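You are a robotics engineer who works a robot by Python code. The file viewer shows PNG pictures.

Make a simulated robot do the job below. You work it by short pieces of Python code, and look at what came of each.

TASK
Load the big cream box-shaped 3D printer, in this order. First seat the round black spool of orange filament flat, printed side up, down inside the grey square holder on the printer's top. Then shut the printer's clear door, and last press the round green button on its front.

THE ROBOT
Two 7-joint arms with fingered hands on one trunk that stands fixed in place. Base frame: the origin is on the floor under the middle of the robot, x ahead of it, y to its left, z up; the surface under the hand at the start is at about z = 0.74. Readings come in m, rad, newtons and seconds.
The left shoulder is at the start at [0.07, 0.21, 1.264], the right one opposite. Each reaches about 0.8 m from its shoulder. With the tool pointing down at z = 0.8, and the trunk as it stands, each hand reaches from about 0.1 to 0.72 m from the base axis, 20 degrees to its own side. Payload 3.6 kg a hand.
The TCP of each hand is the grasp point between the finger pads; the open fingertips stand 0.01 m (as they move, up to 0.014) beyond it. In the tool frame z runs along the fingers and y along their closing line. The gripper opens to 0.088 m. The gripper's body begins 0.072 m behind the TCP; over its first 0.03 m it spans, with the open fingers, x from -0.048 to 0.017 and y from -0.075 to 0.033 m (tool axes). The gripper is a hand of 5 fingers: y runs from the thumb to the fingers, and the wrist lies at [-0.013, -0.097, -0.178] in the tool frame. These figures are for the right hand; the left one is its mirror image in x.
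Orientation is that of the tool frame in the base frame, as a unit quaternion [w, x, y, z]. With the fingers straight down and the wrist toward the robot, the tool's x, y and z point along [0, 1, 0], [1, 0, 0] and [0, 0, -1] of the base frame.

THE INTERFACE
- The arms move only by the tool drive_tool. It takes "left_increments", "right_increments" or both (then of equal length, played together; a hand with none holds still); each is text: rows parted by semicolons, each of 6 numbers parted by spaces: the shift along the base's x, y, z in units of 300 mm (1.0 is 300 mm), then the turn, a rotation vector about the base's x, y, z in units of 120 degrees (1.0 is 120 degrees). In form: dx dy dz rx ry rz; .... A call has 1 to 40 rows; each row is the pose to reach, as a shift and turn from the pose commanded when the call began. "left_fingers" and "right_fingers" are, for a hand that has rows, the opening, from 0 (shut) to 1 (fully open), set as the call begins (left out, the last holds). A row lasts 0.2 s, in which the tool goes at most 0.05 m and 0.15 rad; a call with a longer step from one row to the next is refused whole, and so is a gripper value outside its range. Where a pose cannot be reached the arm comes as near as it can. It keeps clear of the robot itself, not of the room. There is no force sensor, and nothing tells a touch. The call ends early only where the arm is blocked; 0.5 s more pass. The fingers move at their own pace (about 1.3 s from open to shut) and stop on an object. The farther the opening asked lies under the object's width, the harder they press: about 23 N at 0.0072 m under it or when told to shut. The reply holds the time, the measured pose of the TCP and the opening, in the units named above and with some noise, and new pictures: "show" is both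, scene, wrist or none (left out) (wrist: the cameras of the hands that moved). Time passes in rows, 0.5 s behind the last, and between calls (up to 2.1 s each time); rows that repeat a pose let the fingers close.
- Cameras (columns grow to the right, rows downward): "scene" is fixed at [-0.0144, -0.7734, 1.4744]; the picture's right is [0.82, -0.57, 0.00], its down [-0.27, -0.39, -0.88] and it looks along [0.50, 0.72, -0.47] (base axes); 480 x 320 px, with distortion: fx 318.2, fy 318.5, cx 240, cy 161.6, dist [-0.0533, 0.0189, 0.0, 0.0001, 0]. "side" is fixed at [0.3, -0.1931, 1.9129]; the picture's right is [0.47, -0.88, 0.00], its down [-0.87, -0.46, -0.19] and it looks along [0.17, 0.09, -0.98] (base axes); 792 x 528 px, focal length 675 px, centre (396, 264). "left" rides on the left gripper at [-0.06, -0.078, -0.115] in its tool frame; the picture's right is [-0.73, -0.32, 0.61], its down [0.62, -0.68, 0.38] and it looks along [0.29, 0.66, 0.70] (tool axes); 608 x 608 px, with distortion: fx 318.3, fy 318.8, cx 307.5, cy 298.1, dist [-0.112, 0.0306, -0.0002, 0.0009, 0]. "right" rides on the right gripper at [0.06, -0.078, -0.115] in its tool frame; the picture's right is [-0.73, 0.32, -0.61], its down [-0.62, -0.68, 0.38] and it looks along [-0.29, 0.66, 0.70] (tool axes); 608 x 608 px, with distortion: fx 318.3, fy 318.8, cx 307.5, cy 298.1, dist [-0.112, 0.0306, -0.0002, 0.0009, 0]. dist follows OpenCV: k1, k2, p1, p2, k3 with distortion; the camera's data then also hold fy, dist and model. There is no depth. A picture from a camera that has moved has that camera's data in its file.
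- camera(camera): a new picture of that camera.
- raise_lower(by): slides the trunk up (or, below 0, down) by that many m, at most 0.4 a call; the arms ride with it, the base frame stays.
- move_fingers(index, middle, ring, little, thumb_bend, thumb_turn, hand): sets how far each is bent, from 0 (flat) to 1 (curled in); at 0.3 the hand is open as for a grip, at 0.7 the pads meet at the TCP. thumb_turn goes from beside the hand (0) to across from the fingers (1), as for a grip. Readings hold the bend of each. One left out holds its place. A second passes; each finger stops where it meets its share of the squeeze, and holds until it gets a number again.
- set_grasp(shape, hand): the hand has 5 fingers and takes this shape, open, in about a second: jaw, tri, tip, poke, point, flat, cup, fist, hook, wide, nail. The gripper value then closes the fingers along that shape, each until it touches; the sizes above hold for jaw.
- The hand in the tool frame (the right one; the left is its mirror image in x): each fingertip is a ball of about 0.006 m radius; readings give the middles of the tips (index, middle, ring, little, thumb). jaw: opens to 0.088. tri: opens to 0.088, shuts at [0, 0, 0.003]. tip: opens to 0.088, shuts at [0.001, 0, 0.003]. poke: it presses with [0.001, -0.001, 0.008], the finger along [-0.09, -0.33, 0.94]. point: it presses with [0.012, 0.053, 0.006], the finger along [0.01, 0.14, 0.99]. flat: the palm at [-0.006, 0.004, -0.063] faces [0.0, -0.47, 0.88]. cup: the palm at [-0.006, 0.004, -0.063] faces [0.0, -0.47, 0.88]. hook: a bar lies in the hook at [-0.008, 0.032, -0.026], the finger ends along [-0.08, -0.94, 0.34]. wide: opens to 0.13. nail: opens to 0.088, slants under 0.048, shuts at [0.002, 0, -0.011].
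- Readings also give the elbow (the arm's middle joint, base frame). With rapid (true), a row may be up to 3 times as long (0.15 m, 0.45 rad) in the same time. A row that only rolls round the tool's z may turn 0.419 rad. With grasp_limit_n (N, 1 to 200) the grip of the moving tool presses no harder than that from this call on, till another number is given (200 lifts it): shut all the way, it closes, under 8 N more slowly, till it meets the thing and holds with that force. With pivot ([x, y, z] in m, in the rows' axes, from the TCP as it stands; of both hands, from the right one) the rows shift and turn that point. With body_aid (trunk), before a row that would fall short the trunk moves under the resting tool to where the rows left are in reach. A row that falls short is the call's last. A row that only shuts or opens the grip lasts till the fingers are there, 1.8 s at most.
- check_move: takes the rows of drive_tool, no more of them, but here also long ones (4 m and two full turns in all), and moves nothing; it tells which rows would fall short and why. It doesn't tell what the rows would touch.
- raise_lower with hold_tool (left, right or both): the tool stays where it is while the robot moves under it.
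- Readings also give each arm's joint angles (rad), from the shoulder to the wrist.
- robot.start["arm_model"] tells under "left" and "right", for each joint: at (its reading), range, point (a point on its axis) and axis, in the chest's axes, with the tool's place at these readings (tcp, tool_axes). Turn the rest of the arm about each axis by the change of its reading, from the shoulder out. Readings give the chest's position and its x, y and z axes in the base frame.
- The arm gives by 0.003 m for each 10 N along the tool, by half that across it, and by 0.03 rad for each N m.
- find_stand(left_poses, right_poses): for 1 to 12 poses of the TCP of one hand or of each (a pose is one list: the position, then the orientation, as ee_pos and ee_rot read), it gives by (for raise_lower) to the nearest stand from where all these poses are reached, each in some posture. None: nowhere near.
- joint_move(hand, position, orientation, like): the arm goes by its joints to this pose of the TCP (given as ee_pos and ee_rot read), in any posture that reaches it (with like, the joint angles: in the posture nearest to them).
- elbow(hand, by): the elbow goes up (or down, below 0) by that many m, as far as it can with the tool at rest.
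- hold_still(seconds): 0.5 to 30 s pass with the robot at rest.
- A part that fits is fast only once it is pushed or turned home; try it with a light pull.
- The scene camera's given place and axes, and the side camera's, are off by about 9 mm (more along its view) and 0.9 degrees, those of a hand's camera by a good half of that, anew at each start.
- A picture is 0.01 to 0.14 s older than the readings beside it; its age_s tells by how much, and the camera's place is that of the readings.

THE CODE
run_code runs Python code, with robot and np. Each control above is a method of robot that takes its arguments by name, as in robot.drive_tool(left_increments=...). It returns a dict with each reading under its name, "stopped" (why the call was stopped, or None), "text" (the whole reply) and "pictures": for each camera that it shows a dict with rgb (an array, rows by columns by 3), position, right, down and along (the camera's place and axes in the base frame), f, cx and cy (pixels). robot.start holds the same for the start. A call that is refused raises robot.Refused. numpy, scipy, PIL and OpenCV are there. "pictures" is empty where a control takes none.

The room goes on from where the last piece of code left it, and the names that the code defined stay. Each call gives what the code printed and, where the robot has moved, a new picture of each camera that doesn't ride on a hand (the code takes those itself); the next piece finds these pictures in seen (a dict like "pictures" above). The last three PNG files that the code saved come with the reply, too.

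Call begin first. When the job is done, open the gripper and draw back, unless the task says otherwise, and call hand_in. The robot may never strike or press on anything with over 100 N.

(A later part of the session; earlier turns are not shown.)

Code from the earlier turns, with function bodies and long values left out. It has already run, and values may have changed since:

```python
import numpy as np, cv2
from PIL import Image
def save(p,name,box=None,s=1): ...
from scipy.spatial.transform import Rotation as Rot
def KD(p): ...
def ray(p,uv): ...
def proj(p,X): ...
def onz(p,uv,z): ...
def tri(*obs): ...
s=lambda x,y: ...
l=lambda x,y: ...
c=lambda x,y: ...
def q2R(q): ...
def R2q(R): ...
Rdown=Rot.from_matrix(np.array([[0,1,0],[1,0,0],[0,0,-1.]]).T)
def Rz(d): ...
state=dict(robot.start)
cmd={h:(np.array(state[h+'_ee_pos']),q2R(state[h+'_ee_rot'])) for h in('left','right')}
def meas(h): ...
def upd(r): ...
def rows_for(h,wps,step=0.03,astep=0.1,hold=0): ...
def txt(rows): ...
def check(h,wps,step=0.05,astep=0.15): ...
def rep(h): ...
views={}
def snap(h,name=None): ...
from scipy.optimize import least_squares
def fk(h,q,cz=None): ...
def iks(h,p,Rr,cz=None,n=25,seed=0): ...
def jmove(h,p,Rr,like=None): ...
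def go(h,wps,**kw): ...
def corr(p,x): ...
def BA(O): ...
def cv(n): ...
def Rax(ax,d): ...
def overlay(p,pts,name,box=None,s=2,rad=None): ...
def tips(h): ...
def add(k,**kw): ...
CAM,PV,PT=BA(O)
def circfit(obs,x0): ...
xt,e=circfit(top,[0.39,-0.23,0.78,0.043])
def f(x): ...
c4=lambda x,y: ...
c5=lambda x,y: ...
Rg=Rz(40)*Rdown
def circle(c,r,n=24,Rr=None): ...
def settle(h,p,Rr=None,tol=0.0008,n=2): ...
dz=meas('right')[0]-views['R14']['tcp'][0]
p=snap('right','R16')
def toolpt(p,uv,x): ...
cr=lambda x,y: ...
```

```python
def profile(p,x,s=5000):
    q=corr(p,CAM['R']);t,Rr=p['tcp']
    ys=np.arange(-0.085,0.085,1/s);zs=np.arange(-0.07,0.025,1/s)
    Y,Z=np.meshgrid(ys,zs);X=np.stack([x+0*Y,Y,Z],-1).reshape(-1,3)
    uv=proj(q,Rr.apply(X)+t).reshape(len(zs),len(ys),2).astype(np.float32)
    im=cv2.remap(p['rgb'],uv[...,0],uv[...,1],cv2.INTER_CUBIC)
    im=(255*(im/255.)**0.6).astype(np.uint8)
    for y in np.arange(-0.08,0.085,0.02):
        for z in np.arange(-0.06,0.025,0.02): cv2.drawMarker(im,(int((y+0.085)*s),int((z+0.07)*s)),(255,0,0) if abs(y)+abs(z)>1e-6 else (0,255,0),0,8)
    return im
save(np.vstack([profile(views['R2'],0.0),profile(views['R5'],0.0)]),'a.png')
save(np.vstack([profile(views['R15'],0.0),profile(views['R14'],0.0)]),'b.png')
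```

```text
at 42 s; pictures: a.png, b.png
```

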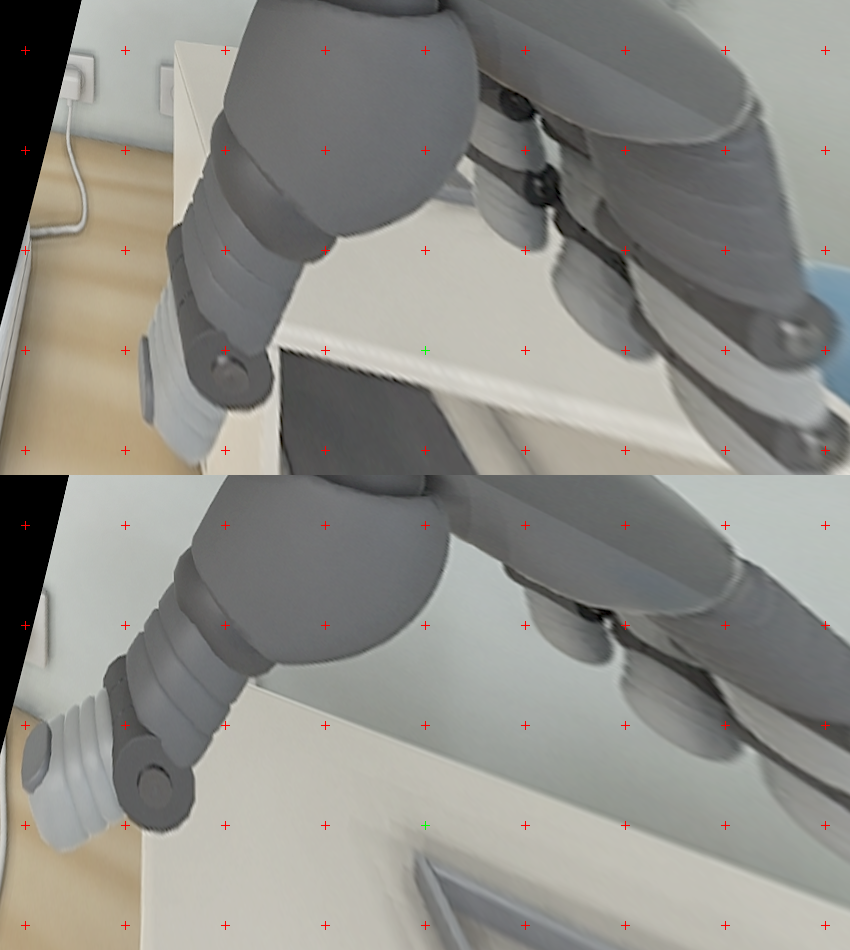

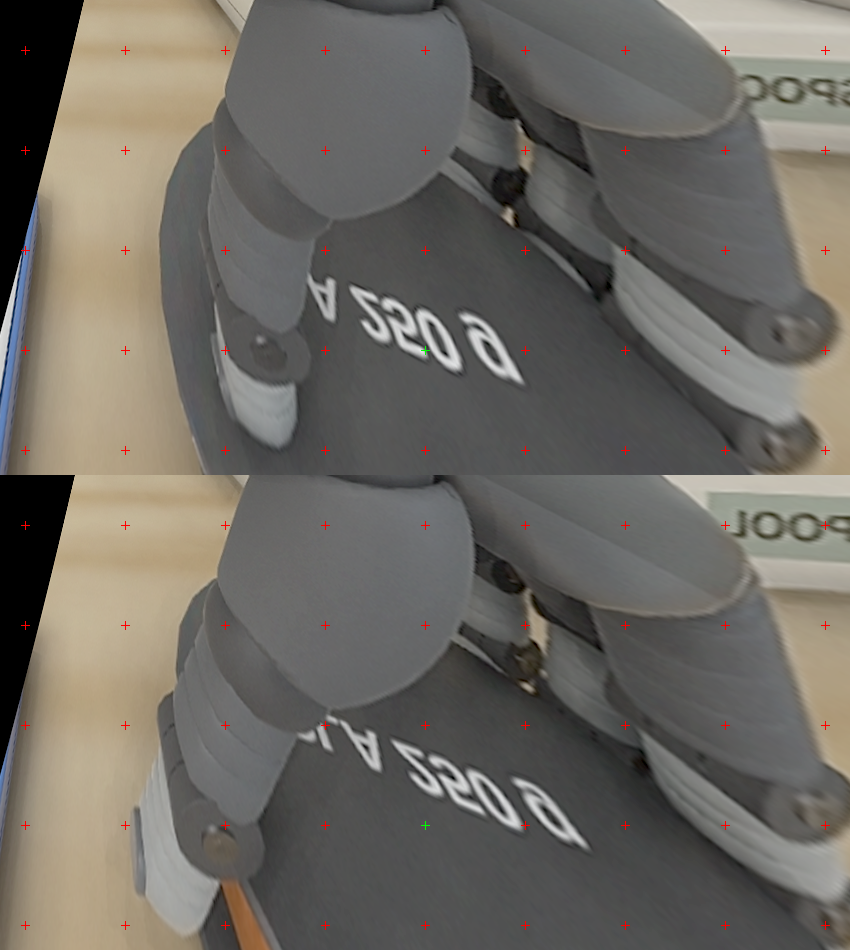

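```python
pts16=[(338,506),(410,537),(443,618),(415,698),(345,729),(275,700),(243,625),(272,538)]
def fitc(p,pts,z,r=0.0443,s=1.5,off=(0,0)):
    X=np.array([onz(p,(np.array(uv)+.5)/s-.5+off,z) for uv in pts])
    so=least_squares(lambda c:np.linalg.norm(X[:,:2]-c[:2],axis=1)-c[2],np.r_[X[:,:2].mean(0),r]);return so.x,so.fun.std()
sc,e=fitc(cv('R16'),pts16,0.7725);print(sc,e)
ims=[]
for fb,tb in [(0.12,0.28),(0.2,0.34),(0.26,0.40),(0.32,0.46)]:
    r=upd(robot.move_fingers(index=fb,middle=fb,ring=fb,little=0.1,thumb_bend=tb,thumb_turn=0.97,hand='right'));r=upd(robot.hold_still(seconds=0.5))
    print(state['right_bend'],state['right_fingertips'])
    p=snap('right');ims.append(np.array(Image.fromarray(p['rgb']).crop((220,190,450,560)).resize((460,740),Image.LANCZOS)))
save(np.hstack(ims[:2]),'a.png');save(np.hstack(ims[2:]),'b.png')
```

```text
[ 0.3934 -0.2389  0.0451] 0.00023499807633812578
[0.12, 0.12, 0.13, 0.1, 0.33, 1.0] [[0.0077, 0.07, -0.0083], [-0.0091, 0.0745, -0.004], [-0.0243, 0.0707, -0.01], [-0.042, 0.0587, -0.0248], [0.0049, -0.0519, -0.0004]]
[0.19, 0.2, 0.2, 0.1, 0.33, 0.96] [[0.0065, 0.061, -0.0034], [-0.0099, 0.0642, -0.0002], [-0.0248, 0.062, -0.0046], [-0.042, 0.0587, -0.0248], [0.0037, -0.0469, 0.0013]]
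[0.27, 0.26, 0.26, 0.1, 0.36, 0.96] [[0.0044, 0.0528, 0.0004], [-0.0094, 0.0554, 0.0025], [-0.0247, 0.0552, -0.0019], [-0.042, 0.0587, -0.0248], [0.0033, -0.0412, 0.0027]]
[0.32, 0.32, 0.32, 0.1, 0.55, 0.96] [[0.0041, 0.0482, 0.0032], [-0.0097, 0.048, 0.0029], [-0.0234, 0.0489, 0.0002], [-0.042, 0.0587, -0.0248], [0.0028, -0.034, 0.002]]
at 48 s; pictures: scene, side, a.png, b.png
```

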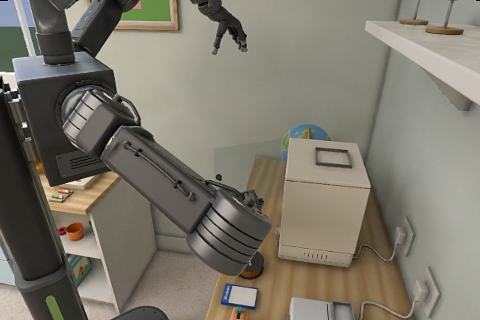

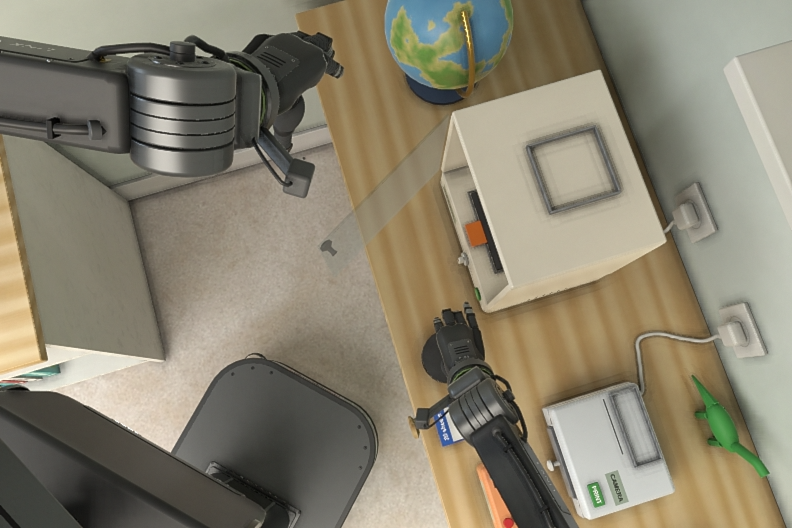

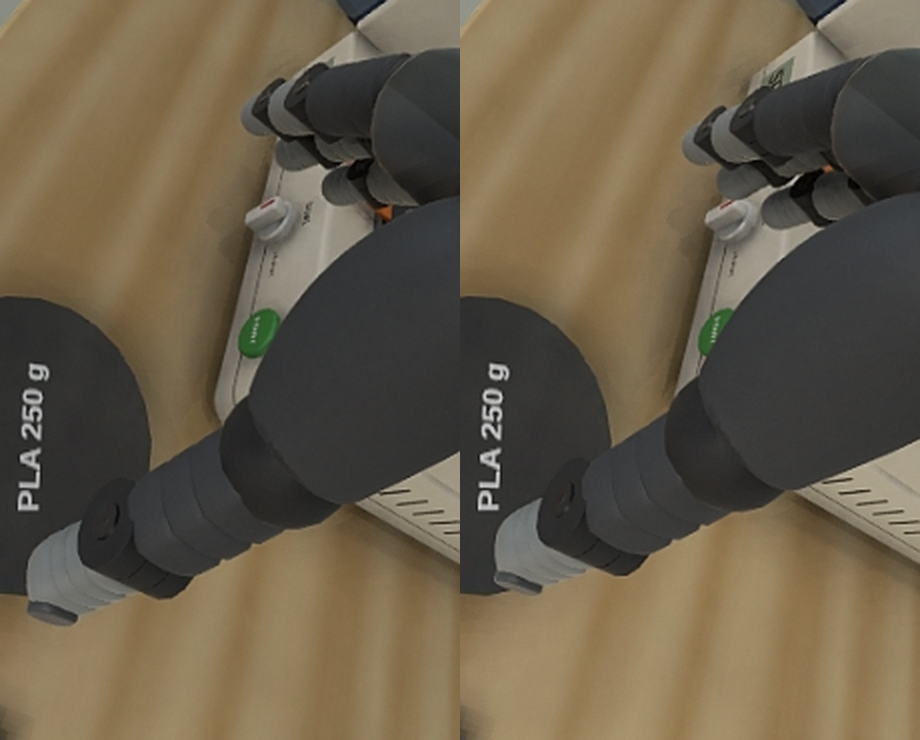

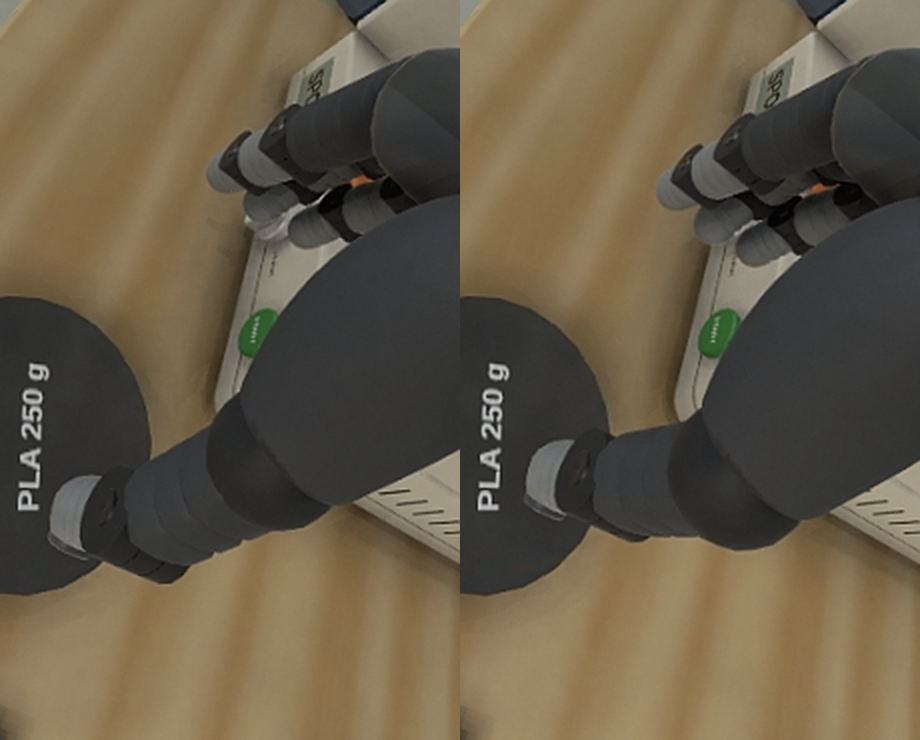

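```python
ims=[]
for tb in (0.46,0.40,0.36):
    r=upd(robot.move_fingers(thumb_bend=tb,thumb_turn=0.97,hand='right'));r=upd(robot.hold_still(seconds=0.5))
    print(state['right_bend'],state['right_fingertips'][4])
    p=snap('right','T%d'%(tb*100));tx=state['right_fingertips'][4]
    im=profile(p,tx[0])[:, :450].copy();cv2.circle(im,(int((tx[1]+0.085)*5000),int((tx[2]+0.07)*5000)),30,(0,255,255),1);ims.append(im)
save(np.hstack(ims),'a.png')
```

```text
[0.32, 0.32, 0.32, 0.1, 0.55, 0.96] [0.0028, -0.034, 0.002]
[0.32, 0.32, 0.32, 0.1, 0.47, 0.96] [0.0043, -0.0402, 0.0041]
[0.32, 0.32, 0.32, 0.1, 0.37, 0.96] [0.0047, -0.0432, 0.0018]
at 52 s; pictures: scene, side, a.png
```

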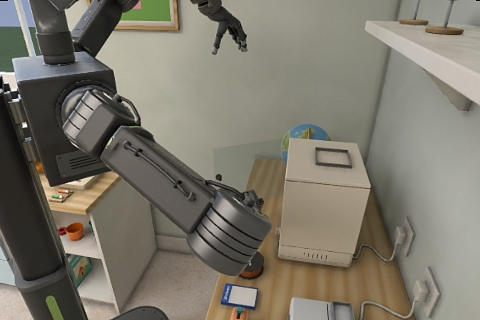

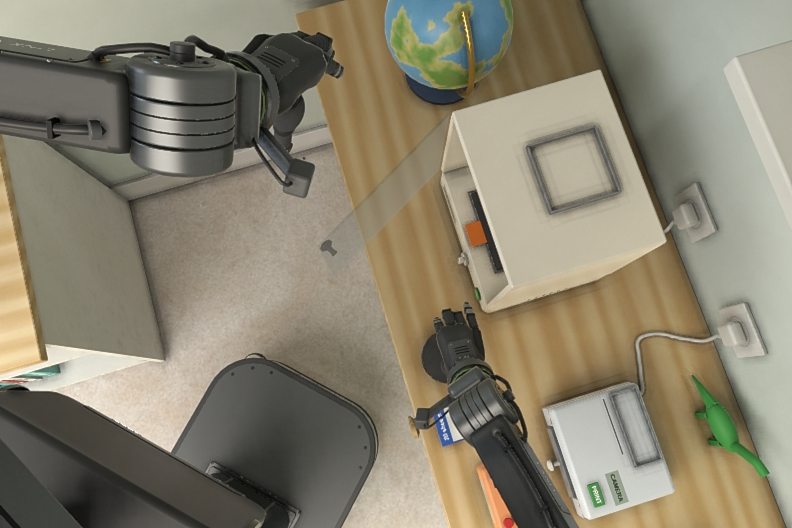

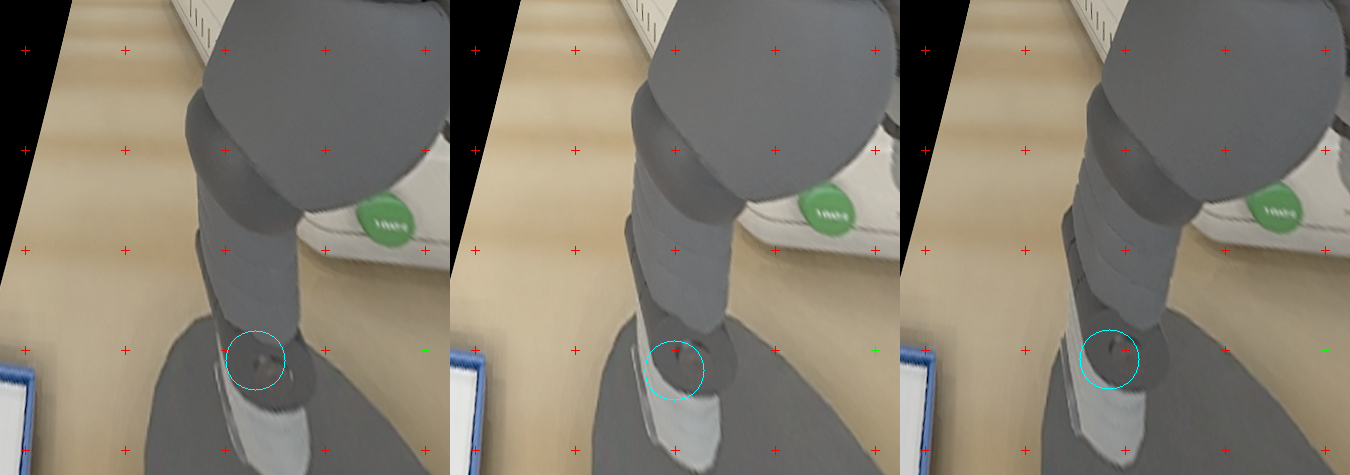

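```python
def mf(h='right',**kw):
    r=upd(robot.move_fingers(hand=h,**kw));print(r['stopped'],state[h+'_bend'],state[h+'_fingertips']);return r
mf(index=0.15,middle=0.15,ring=0.15,little=0.1,thumb_bend=0.25,thumb_turn=1.0)
SC=np.array([0.3937,-0.2389,0.7725])
G=np.array([SC[0],SC[1],0.7640])-Rg.apply([-0.002,0.007,0])
r=go('right',[(G+[0,0,0.04],Rg)],step=0.02,hold=2)
r=go('right',[(G,Rg)],step=0.008,hold=2,grasp_limit_n=20)
settle('right',G,tol=0.001,n=2)
p=snap('right','R17');print(tips('right'))
overlay(corr(p,CAM['R']),circle(SC,0.044),'a.png',(150,200,480,580),2.5)
mf(index=0.36,middle=0.36,ring=0.36,thumb_bend=0.47)
r=upd(robot.hold_still(seconds=0.6));rep('right');print(state['right_bend'],state['right_fingertips'])
p=snap('right','R18')
overlay(corr(p,CAM['R']),circle(SC,0.044),'b.png',(150,200,480,580),2.5)
```

```text
None [0.29, 0.17, 0.15, 0.1, 0.22, 0.98] [[0.0069, 0.0499, 0.0025], [-0.0097, 0.0685, -0.0029], [-0.0253, 0.0664, -0.0072], [-0.042, 0.0587, -0.0248], [-0.0003, -0.0541, 0.0001]]
right pos [ 0.3882 -0.2398  0.8046] err [0.0011 0.0021 0.0006] roterr [-0.01  0.26  0.05] w 0.09 elbow [0.1611, -0.4835, 1.1571] chest z 1.2632 q [0.7, 1.196, -1.532, 1.93, 0.557, -0.391, 0.527]
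right pos [ 0.3867 -0.2405  0.7651] err [-0.0004  0.0014  0.0011] roterr [-0.01  0.26  0.05] w 0.1056 elbow [0.1628, -0.4735, 1.1305] chest z 1.2632 q [0.614, 1.112, -1.508, 1.799, 0.48, -0.328, 0.552]
right pos [ 0.3877 -0.242   0.7636] err [0.0003 0.0012 0.0007] roterr [-0.01  0.26  0.05] w 0.1053 elbow [0.1613, -0.473, 1.1331] chest z 1.2632 q [0.616, 1.114, -1.511, 1.794, 0.485, -0.321, 0.548]
[[ 0.4345 -0.194   0.7709]
 [ 0.4481 -0.2037  0.7657]
 [ 0.4548 -0.2186  0.7705]
 [ 0.4598 -0.2364  0.7881]
 [ 0.3465 -0.277   0.7637]]
None [0.28, 0.34, 0.36, 0.1, 0.38, 0.96] [[0.0056, 0.053, 0.0004], [-0.0095, 0.0442, 0.0035], [-0.0231, 0.0436, -0.0007], [-0.042, 0.0587, -0.0248], [0.0027, -0.0448, 0.0004]]
right pos [ 0.388  -0.2419  0.7639] err [0.0006 0.0013 0.001 ] roterr [ 0.05  0.1  -0.05] w 0.0839 elbow [0.1613, -0.473, 1.1331] chest z 1.2632 q [0.614, 1.114, -1.51, 1.792, 0.483, -0.316, 0.55]
[0.28, 0.35, 0.36, 0.1, 0.38, 0.96] [[0.0055, 0.0531, 0.0009], [-0.0095, 0.0442, 0.0035], [-0.0231, 0.0436, -0.0007], [-0.042, 0.0587, -0.0248], [0.0018, -0.0468, 0.0005]]
at 60 s; pictures: scene, side, a.png, b.png
```

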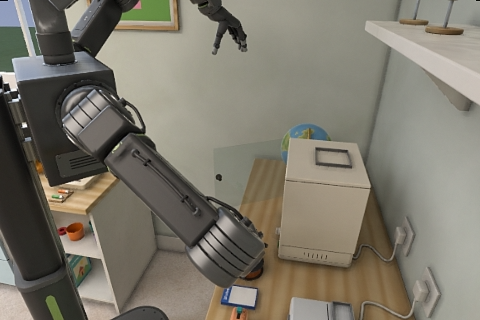

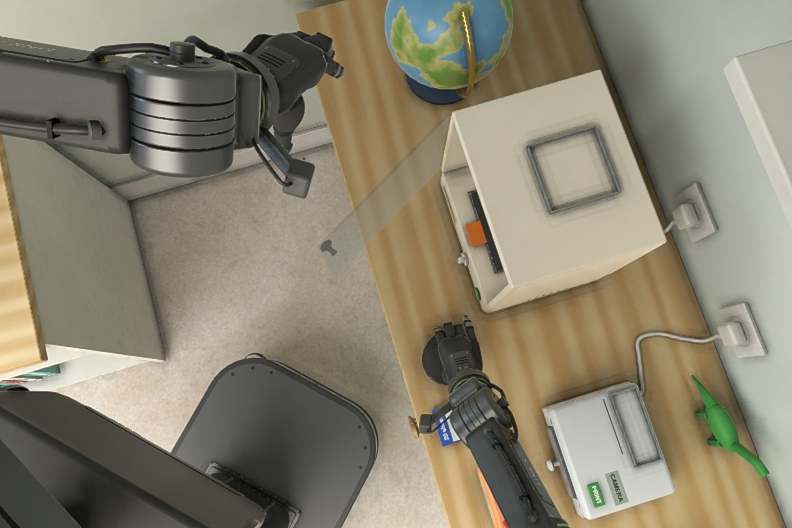

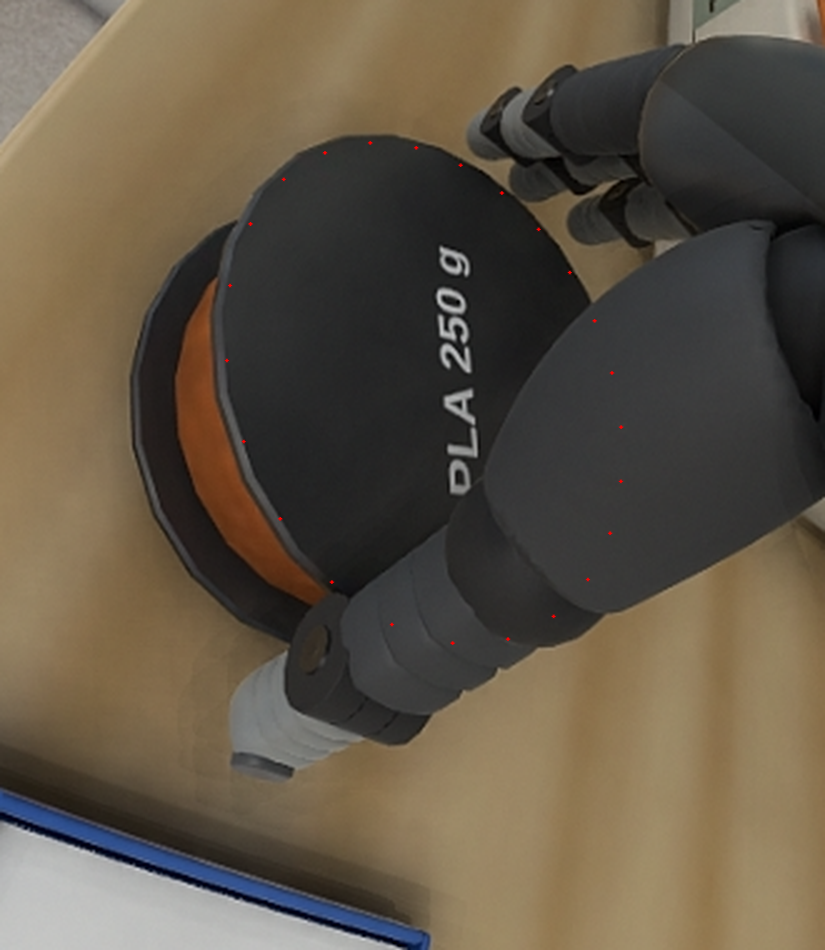

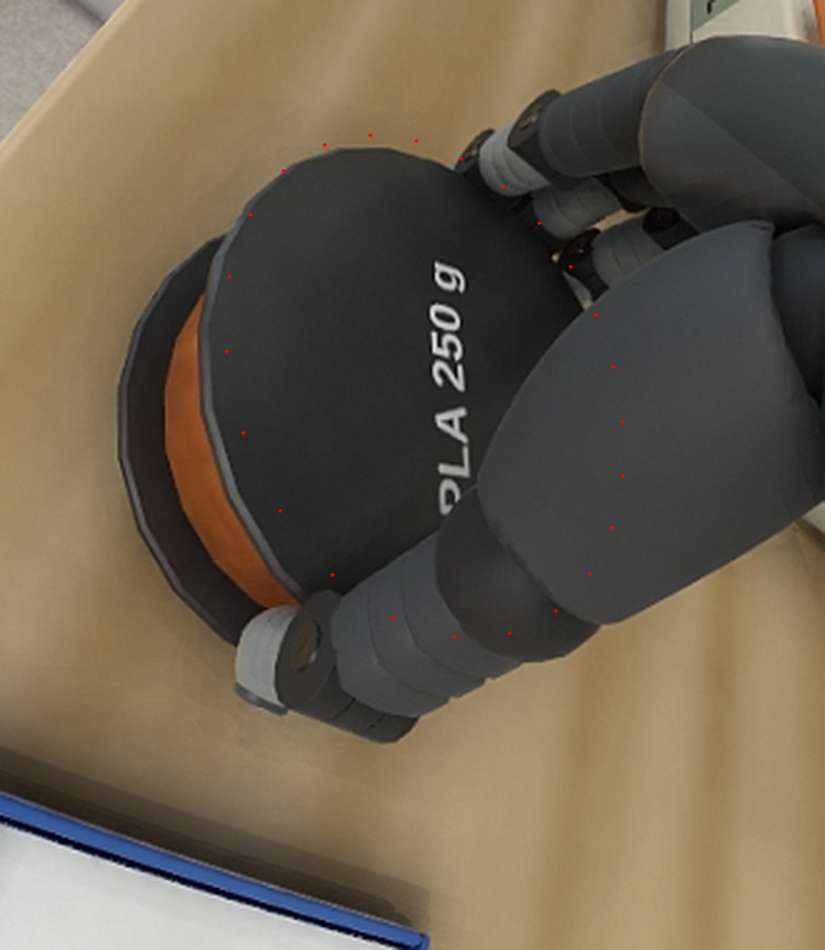

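```python
def diffim(a,b,name,box=(150,200,480,580),s=2.5):
    A=cv2.cvtColor(a['rgb'],cv2.COLOR_RGB2GRAY);B=cv2.cvtColor(b['rgb'],cv2.COLOR_RGB2GRAY)
    im=np.dstack([A,B,B]);im=(255*(im/255.)**0.6).astype(np.uint8);save(im,name,box,s)
r=go('right',[(cmd['right'][0]+[0,0,0.006],Rg)],step=0.002,hold=3)
print(state['right_bend'],state['right_fingertips'])
p=snap('right','R19');diffim(views['R18'],p,'a.png')
```

```text
right pos [ 0.3879 -0.2412  0.7694] err [0.0005 0.002  0.0005] roterr [-0.26  0.25  0.05] w 0.0826 elbow [0.1695, -0.4732, 1.1385] chest z 1.2644 q [0.653, 1.122, -1.55, 1.808, 0.468, -0.323, 0.581]
[0.31, 0.37, 0.36, 0.1, 0.38, 0.96] [[0.0064, 0.0492, 0.0009], [-0.009, 0.0413, 0.0025], [-0.0231, 0.0436, -0.0007], [-0.042, 0.0587, -0.0248], [0.0023, -0.0474, 0.0011]]
at 61 s; pictures: scene, side, a.png
```

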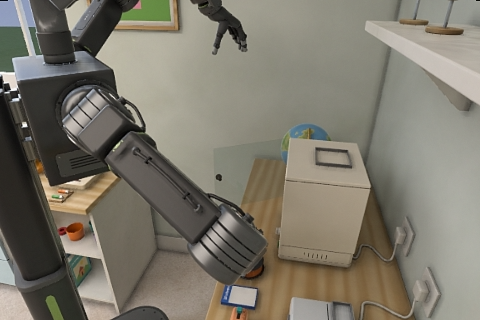

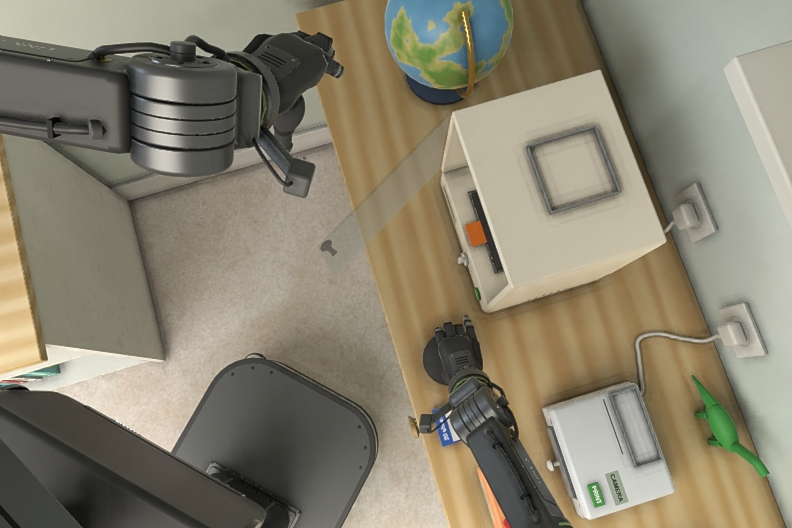

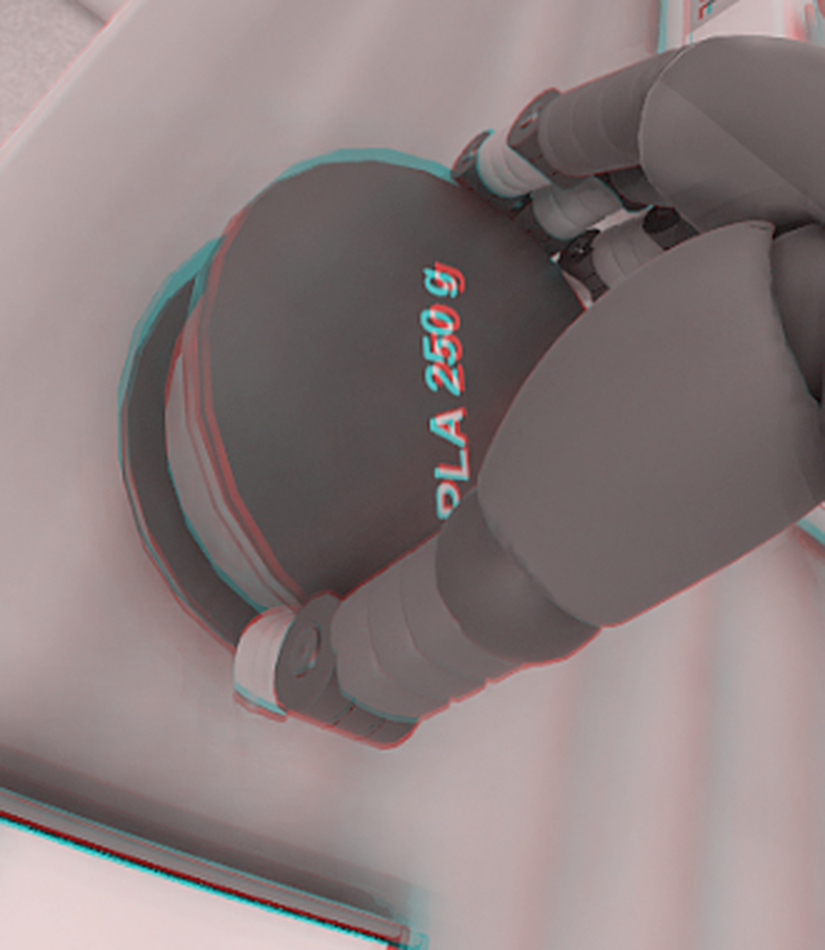

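```python
r=go('right',[(cmd['right'][0]+[0,0,0.008],Rg)],step=0.002,hold=3)
print(state['right_bend'],state['right_fingertips'])
p=snap('right','R20');diffim(views['R19'],p,'a.png');save(p,'b.png',(150,200,480,580),2.5)
```

```text
right pos [ 0.3866 -0.2424  0.7778] err [-0.0008  0.0008  0.0009] roterr [-0.11  0.3   0.05] w 0.0826 elbow [0.164, -0.4772, 1.1446] chest z 1.2644 q [0.67, 1.141, -1.553, 1.838, 0.485, -0.335, 0.572]
[0.31, 0.37, 0.36, 0.1, 0.38, 0.96] [[0.0064, 0.0492, 0.0009], [-0.009, 0.0413, 0.0025], [-0.0231, 0.0436, -0.0007], [-0.042, 0.0587, -0.0248], [0.0023, -0.0474, 0.0011]]
at 63 s; pictures: scene, side, a.png, b.png
```

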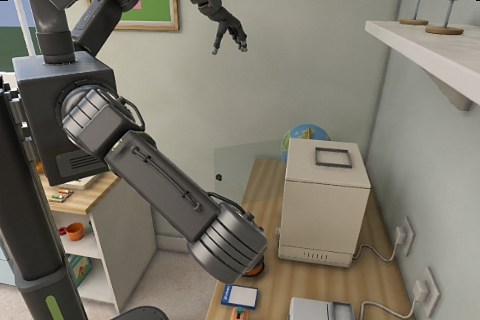

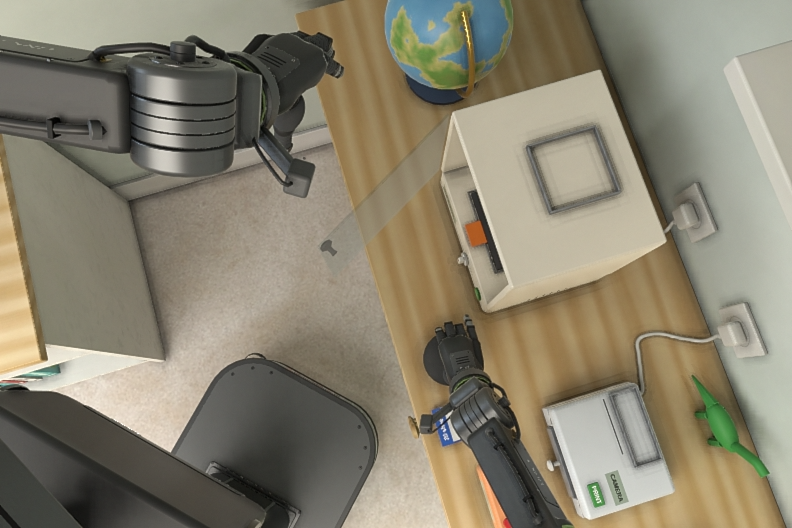

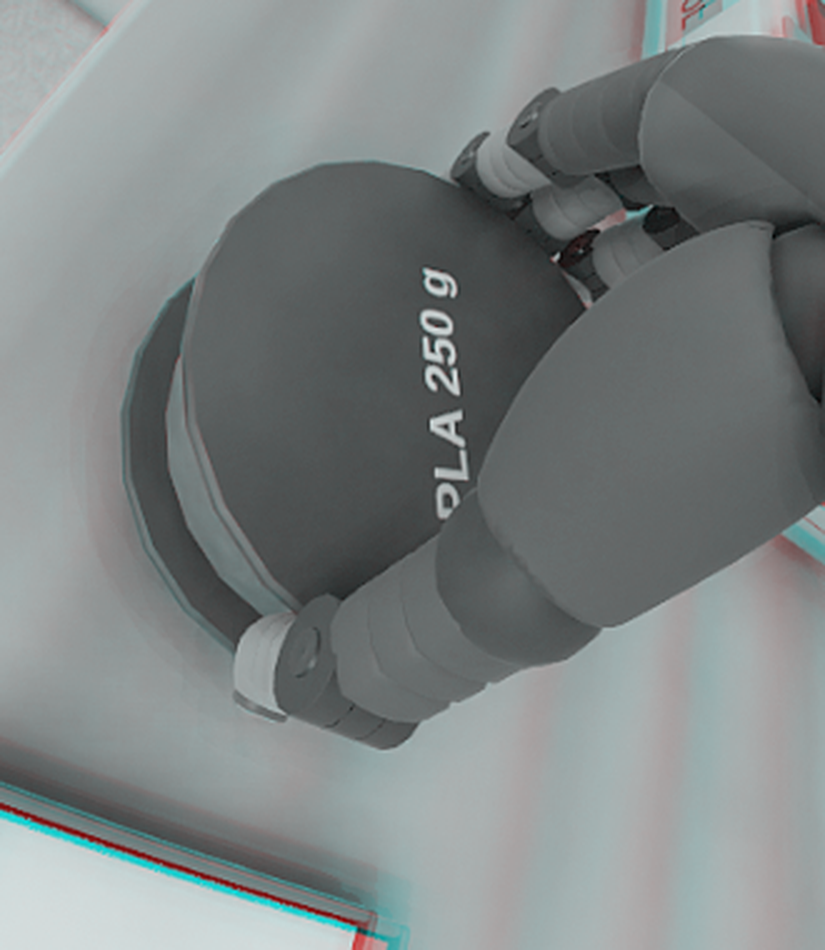

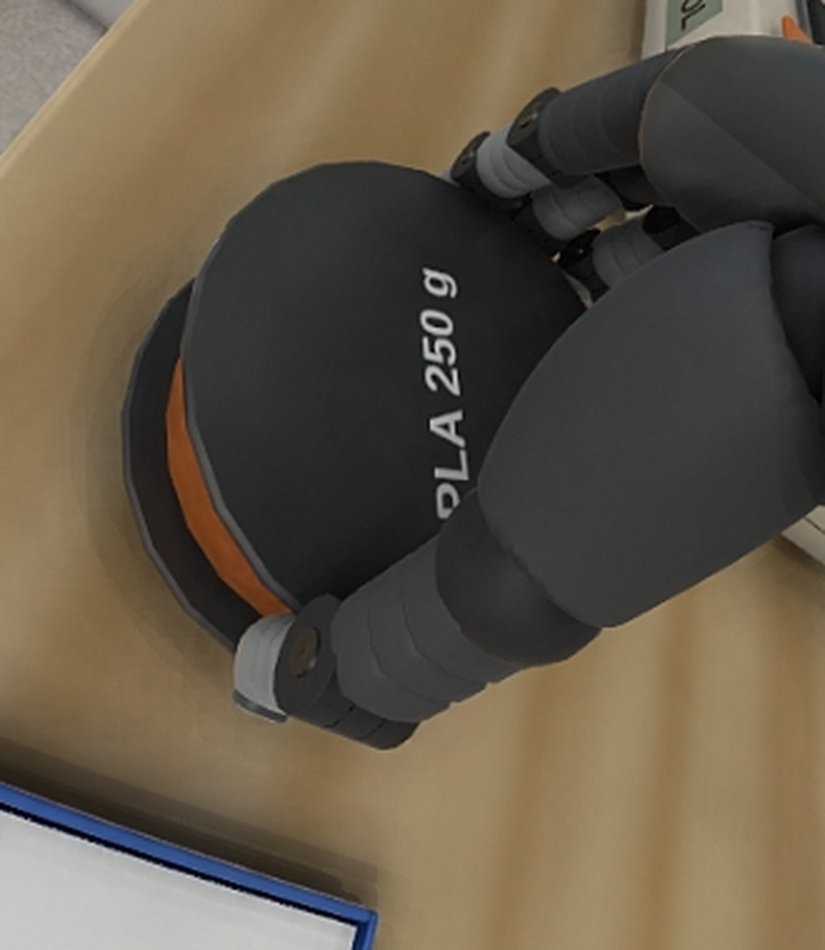

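```python
from scipy.ndimage import map_coordinates, gaussian_filter
def spool_rings(x,r=0.0445,H=0.035,th=0.0025,n=72):
    # x: top-face centre (3), tilt rotvec xy (base)
    Rr=Rot.from_rotvec([x[3],x[4],0]);nz=Rr.apply([0,0,1.])
    return [circle(x[:3]-nz*d,r,n,Rr) for d in (0,th,H-th,H)]
def silh(p,x,r,H,th=0.0025):
    rg=[proj(p,a) for a in spool_rings(x,r,H,th,120)]
    h1=cv2.convexHull(np.vstack(rg[:2]).astype(np.float32));h2=cv2.convexHull(np.vstack(rg[2:]).astype(np.float32))
    return h1,h2
def fit_spool(obs,x0,r=None,H=None,flat=False):
    # obs: list of (cam, toppts, botpts) in pixel coordinates: outer silhouettes of each flange
    def un(v):
        x=v[:5].copy()
        if flat: x[3:5]=0
        return x,(v[5] if r is None else r),(v[6] if H is None else H)
    def f(v):
        x,rr,HH=un(v);res=[]
        for p,tp_,bp in obs:
            h1,h2=silh(p,x,rr,HH)
            res+=[cv2.pointPolygonTest(h1,(float(u[0]),float(u[1])),True) for u in tp_]+[cv2.pointPolygonTest(h2,(float(u[0]),float(u[1])),True) for u in bp]
        return np.r_[res,(v-v0)*0.5]
    v0=np.r_[x0,0.0445,0.035]
    def jac(v):
        st=np.array([2e-4]*3+[4e-3]*2+[2e-4]*2);return np.stack([(f(v+st*e)-f(v-st*e))/(2*(st@e)) for e in np.eye(7)],1)
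    so=least_squares(f,v0,jac=jac,x_scale=[1,1,1,20,20,1,1],loss='soft_l1')
    sd=np.sqrt(np.diag(np.linalg.inv(so.jac.T@so.jac)))*0.4
    return un(so.x),so.fun[:-7].std(),sd
def refine(p,pts,c,w=4):
    g=gaussian_filter(p['rgb'][...,0].astype(float),0.7);out=[]
    for u in pts:
        u=np.array(u,float);d=u-c;d/=np.linalg.norm(d);t=np.arange(-w,w+.01,0.1)
        v=map_coordinates(g,[u[1]+t*d[1],u[0]+t*d[0]],order=3);k=np.argmax(np.gradient(v));out.append(u+t[k]*d)
    return np.array(out)
crp=lambda L_:[(150+(x+.5)/2.5-.5,200+(y+.5)/2.5-.5) for x,y in L_]
def drawspool(p,x,r,H,name,box=(150,200,480,580),s=2.5,extra=None):
    im=np.array(Image.fromarray(p['rgb']).crop(box).resize((int((box[2]-box[0])*s),int((box[3]-box[1])*s)),Image.LANCZOS))
    rg=spool_rings(x,r,H,n=48)
    for X,col in [(rg[0],(255,0,0)),(rg[3],(0,255,0))]+([(extra,(0,255,255))] if extra is not None else []):
        for u in (proj(p,X)-box[:2]+.5)*s-.5: cv2.circle(im,tuple(int(round(a*8)) for a in u),9,col,-1,cv2.LINE_AA,3)
    Image.fromarray(im).save(name)
p17=cv('R17');p13=cv('R13');p16=cv('R16')
t17=refine(p17,crp([(255,198),(290,163),(330,141),(375,135),(420,142),(470,165),(520,203),(560,250),(585,290)]),np.array([320,350.]));t17=np.vstack([t17,crp([(213,350),(222,415),(250,480),(285,543)])])
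b17=refine(p17,crp([(210,237),(170,280),(143,335),(131,400),(143,480),(180,550),(235,608),(270,630)]),np.array([290,365.]))
t16=refine(p16,np.array([(300,515),(338,506),(410,537),(435,578),(443,618),(415,698),(345,729),(385,718)])/1.5,np.array([228,412.]))
b16=refine(p16,np.array([(240,570),(223,620),(230,665),(265,710)])/1.5,np.array([215,420.]))
res=fit_spool([(p17,t17,b17),(p16,t16,b16)],np.r_[SC,0,0],flat=True);print(res)
rS,HS=res[0][1:]
print(fit_spool([(p17,t17,b17)],np.r_[SC,0,0],rS,HS))
p20=cv('R20')
t20=refine(p20,crp([(203,258),(230,218),(270,183),(315,164),(360,161),(410,166),(445,178)]),np.array([310,355.]));t20=np.vstack([t20,crp([(181,350),(188,420),(215,495),(255,563),(285,600),(548,256),(580,303)])])
b20=refine(p20,crp([(175,298),(148,338),(130,385),(122,440),(130,505),(160,570),(200,620),(225,643)]),np.array([290,370.]))
res=fit_spool([(p20,t20,b20)],np.r_[SC+[-0.005,-0.005,0.012],0,0],rS,HS);print(res)
xs=res[0][0];drawspool(p20,xs,rS,HS,'a.png')
t,Rr=views['R20']['tcp'];print('tool',Rr.inv().apply(xs[:3]-t),Rr.inv().apply(Rot.from_rotvec([xs[3],xs[4],0]).apply([0,0,1])))
```

```text
((array([ 0.3926, -0.2385,  0.7743,  0.    ,  0.    ]), np.float64(0.044523123158204524), np.float64(0.0351047719621386)), np.float64(0.5962811467455155), array([0.0003, 0.0001, 0.0003, 0.8   , 0.8   , 0.0001, 0.0003]))
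((array([ 0.3927, -0.2381,  0.7742, -0.0138,  0.0068]), np.float64(0.044523123158204524), np.float64(0.0351047719621386)), np.float64(0.4088733250859708), array([0.0001, 0.0001, 0.0002, 0.0049, 0.0024, 0.8   , 0.8   ]))
((array([ 0.3886, -0.2413,  0.785 , -0.1105, -0.0511]), np.float64(0.044523123158204524), np.float64(0.0351047719621386)), np.float64(1.104680056817249), array([0.0002, 0.0001, 0.0003, 0.0056, 0.0029, 0.8   , 0.8   ]))
tool [-0.0004  0.0022 -0.0072] [ 0.1191  0.0267 -0.9925]
at 63 s; pictures: a.png
```

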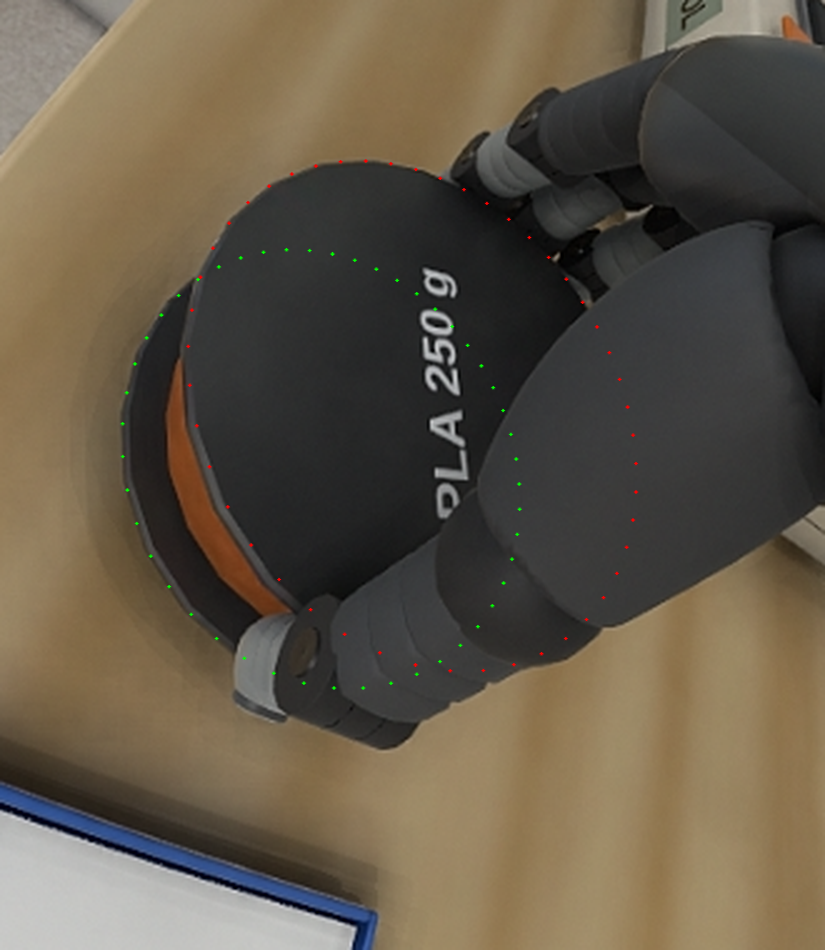

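```python
cT=Rr.inv().apply(xs[:3]-t);nT=Rr.inv().apply(Rot.from_rotvec([xs[3],xs[4],0]).apply([0,0,1]))
def levelR(yaw,nT):
    R0_=Rz(yaw)*Rdown;n=R0_.apply(nT);ax=np.cross(n,[0,0,1.]);return Rot.from_rotvec(ax/np.linalg.norm(ax)*np.arcsin(np.linalg.norm(ax)))*R0_
RL=levelR(40,nT);p0=cmd['right'][0].copy()
r=go('right',[(p0+[0,0,0.008],RL)],step=0.003,astep=0.03,hold=1)
p1=cmd['right'][0].copy()
r=go('right',[(p1+[0,0,0.02],None),(p1,None),(p1+[0.0,0.02,0.0],None),(p1+[-0.02,0.0,0.0],None),(p1,None)],step=0.02,hold=2)
print(state['right_bend'],state['right_fingertips'])
p=snap('right','R21');diffim(views['R20'],p,'a.png')
```

```text
right pos [ 0.3887 -0.2415  0.7863] err [0.0013 0.0017 0.0014] roterr [-0.32  0.22  0.02] w 0.0825 elbow [0.1792, -0.4789, 1.1631] chest z 1.2644 q [0.871, 1.155, -1.777, 1.794, 0.799, -0.182, 0.407]
right pos [ 0.3888 -0.2418  0.7867] err [0.0014 0.0014 0.0018] roterr [-0.42  0.27  0.03] w 0.0825 elbow [0.1817, -0.4804, 1.1647] chest z 1.2644 q [0.871, 1.155, -1.777, 1.794, 0.812, -0.182, 0.394]
[0.31, 0.37, 0.36, 0.1, 0.38, 0.96] [[0.0064, 0.0492, 0.0009], [-0.009, 0.0413, 0.0025], [-0.0231, 0.0436, -0.0007], [-0.042, 0.0587, -0.0248], [0.0023, -0.0474, 0.0011]]
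at 67 s; pictures: scene, side, a.png
```

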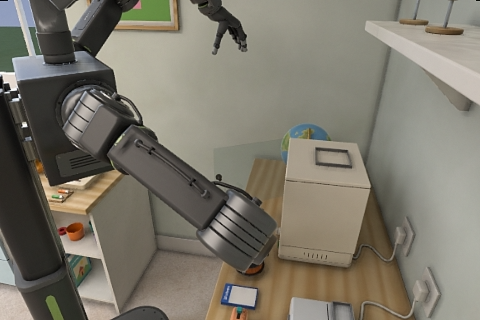

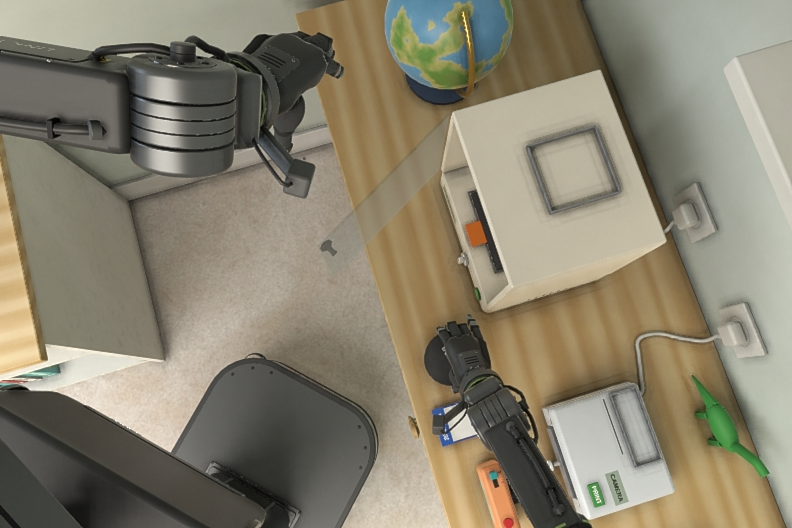

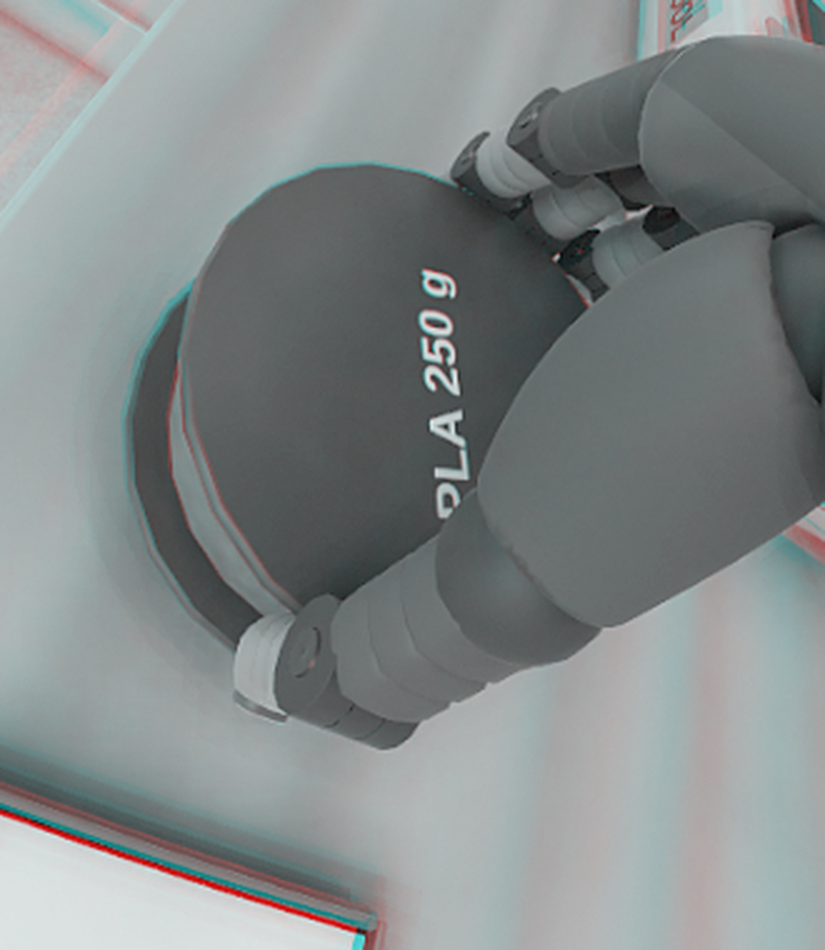

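```python
r=upd(robot.hold_still(seconds=6))
p=snap('right','R22');diffim(views['R21'],p,'a.png')
def autofit(name,x0,verbose=True):
    p=cv(name);x=x0.copy()
    g=gaussian_filter(p['rgb'][...,0].astype(float),0.7)
    for it in range(2):
        h1,h2=silh(p,x,rS,HS);out=[]
        for h,sel in ((h1,0),(h2,1)):
            h=h[:,0].astype(float);c_=h.mean(0);pts=[]
            for u in h[::2]:
                cx_,cy_=(u[0]-150)*2.5,(u[1]-200)*2.5
                if sel==0:
                    ok=(cx_<440 and cy_<400 and cv2.pointPolygonTest(h2,tuple(map(float,u)),True)<-5) 
                    ok2=(cx_<285 and 390<cy_<590)
                    if ok: pts.append(refine(p,[u],c_,3.5)[0])
                    elif ok2:
                        gg=dict(p);gg['rgb']=np.clip(128+p['rgb'][...,:1].astype(int)-p['rgb'][...,2:3].astype(int),0,255);pts.append(refine(gg,[u],c_,3.5)[0])
                else:
                    if cx_<225 and cv2.pointPolygonTest(h1,tuple(map(float,u)),True)<-5: pts.append(refine(p,[u],c_,3.5)[0])
            out.append(np.array(pts))
        res=fit_spool([(p,out[0],out[1])],x,rS,HS);x=res[0][0]
    t,Rr=views[name]['tcp'];c_=Rr.inv().apply(x[:3]-t);n_=Rr.inv().apply(Rot.from_rotvec([x[3],x[4],0]).apply([0,0,1]))
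    if verbose: print(name,x,'rms',round(res[1],2),len(out[0]),len(out[1]),'tool',c_,n_)
    return x,c_,n_
def guess(name,cT,nT):
    t,Rr=views[name]['tcp'];n=Rr.apply(nT);return np.r_[Rr.apply(cT)+t,-n[1],n[0]]
for n in ('R19','R20','R21','R22'): xs,c_,n_=autofit(n,guess(n,cT,nT))
drawspool(cv('R22'),xs,rS,HS,'b.png')
```

```text
R19 [ 0.3891 -0.2418  0.7753 -0.0812 -0.0533] rms 0.91 20 16 tool [-0.0012  0.0005 -0.006 ] [ 0.0955  0.0052 -0.9954]
R20 [ 0.3899 -0.2409  0.7817 -0.0704 -0.0749] rms 0.77 19 16 tool [-0.001   0.0035 -0.004 ] [ 0.1039 -0.0173 -0.9944]
R21 [ 0.3894 -0.2439  0.7952 -0.0029 -0.004 ] rms 1.63 19 15 tool [-0.0011 -0.0007 -0.0087] [ 0.1213  0.0171 -0.9925]
R22 [ 0.3899 -0.2437  0.7973 -0.0395  0.0392] rms 1.62 18 15 tool [-0.0008 -0.0005 -0.0107] [ 0.1213  0.0737 -0.9899]
at 73 s; pictures: scene, side, a.png, b.png
```

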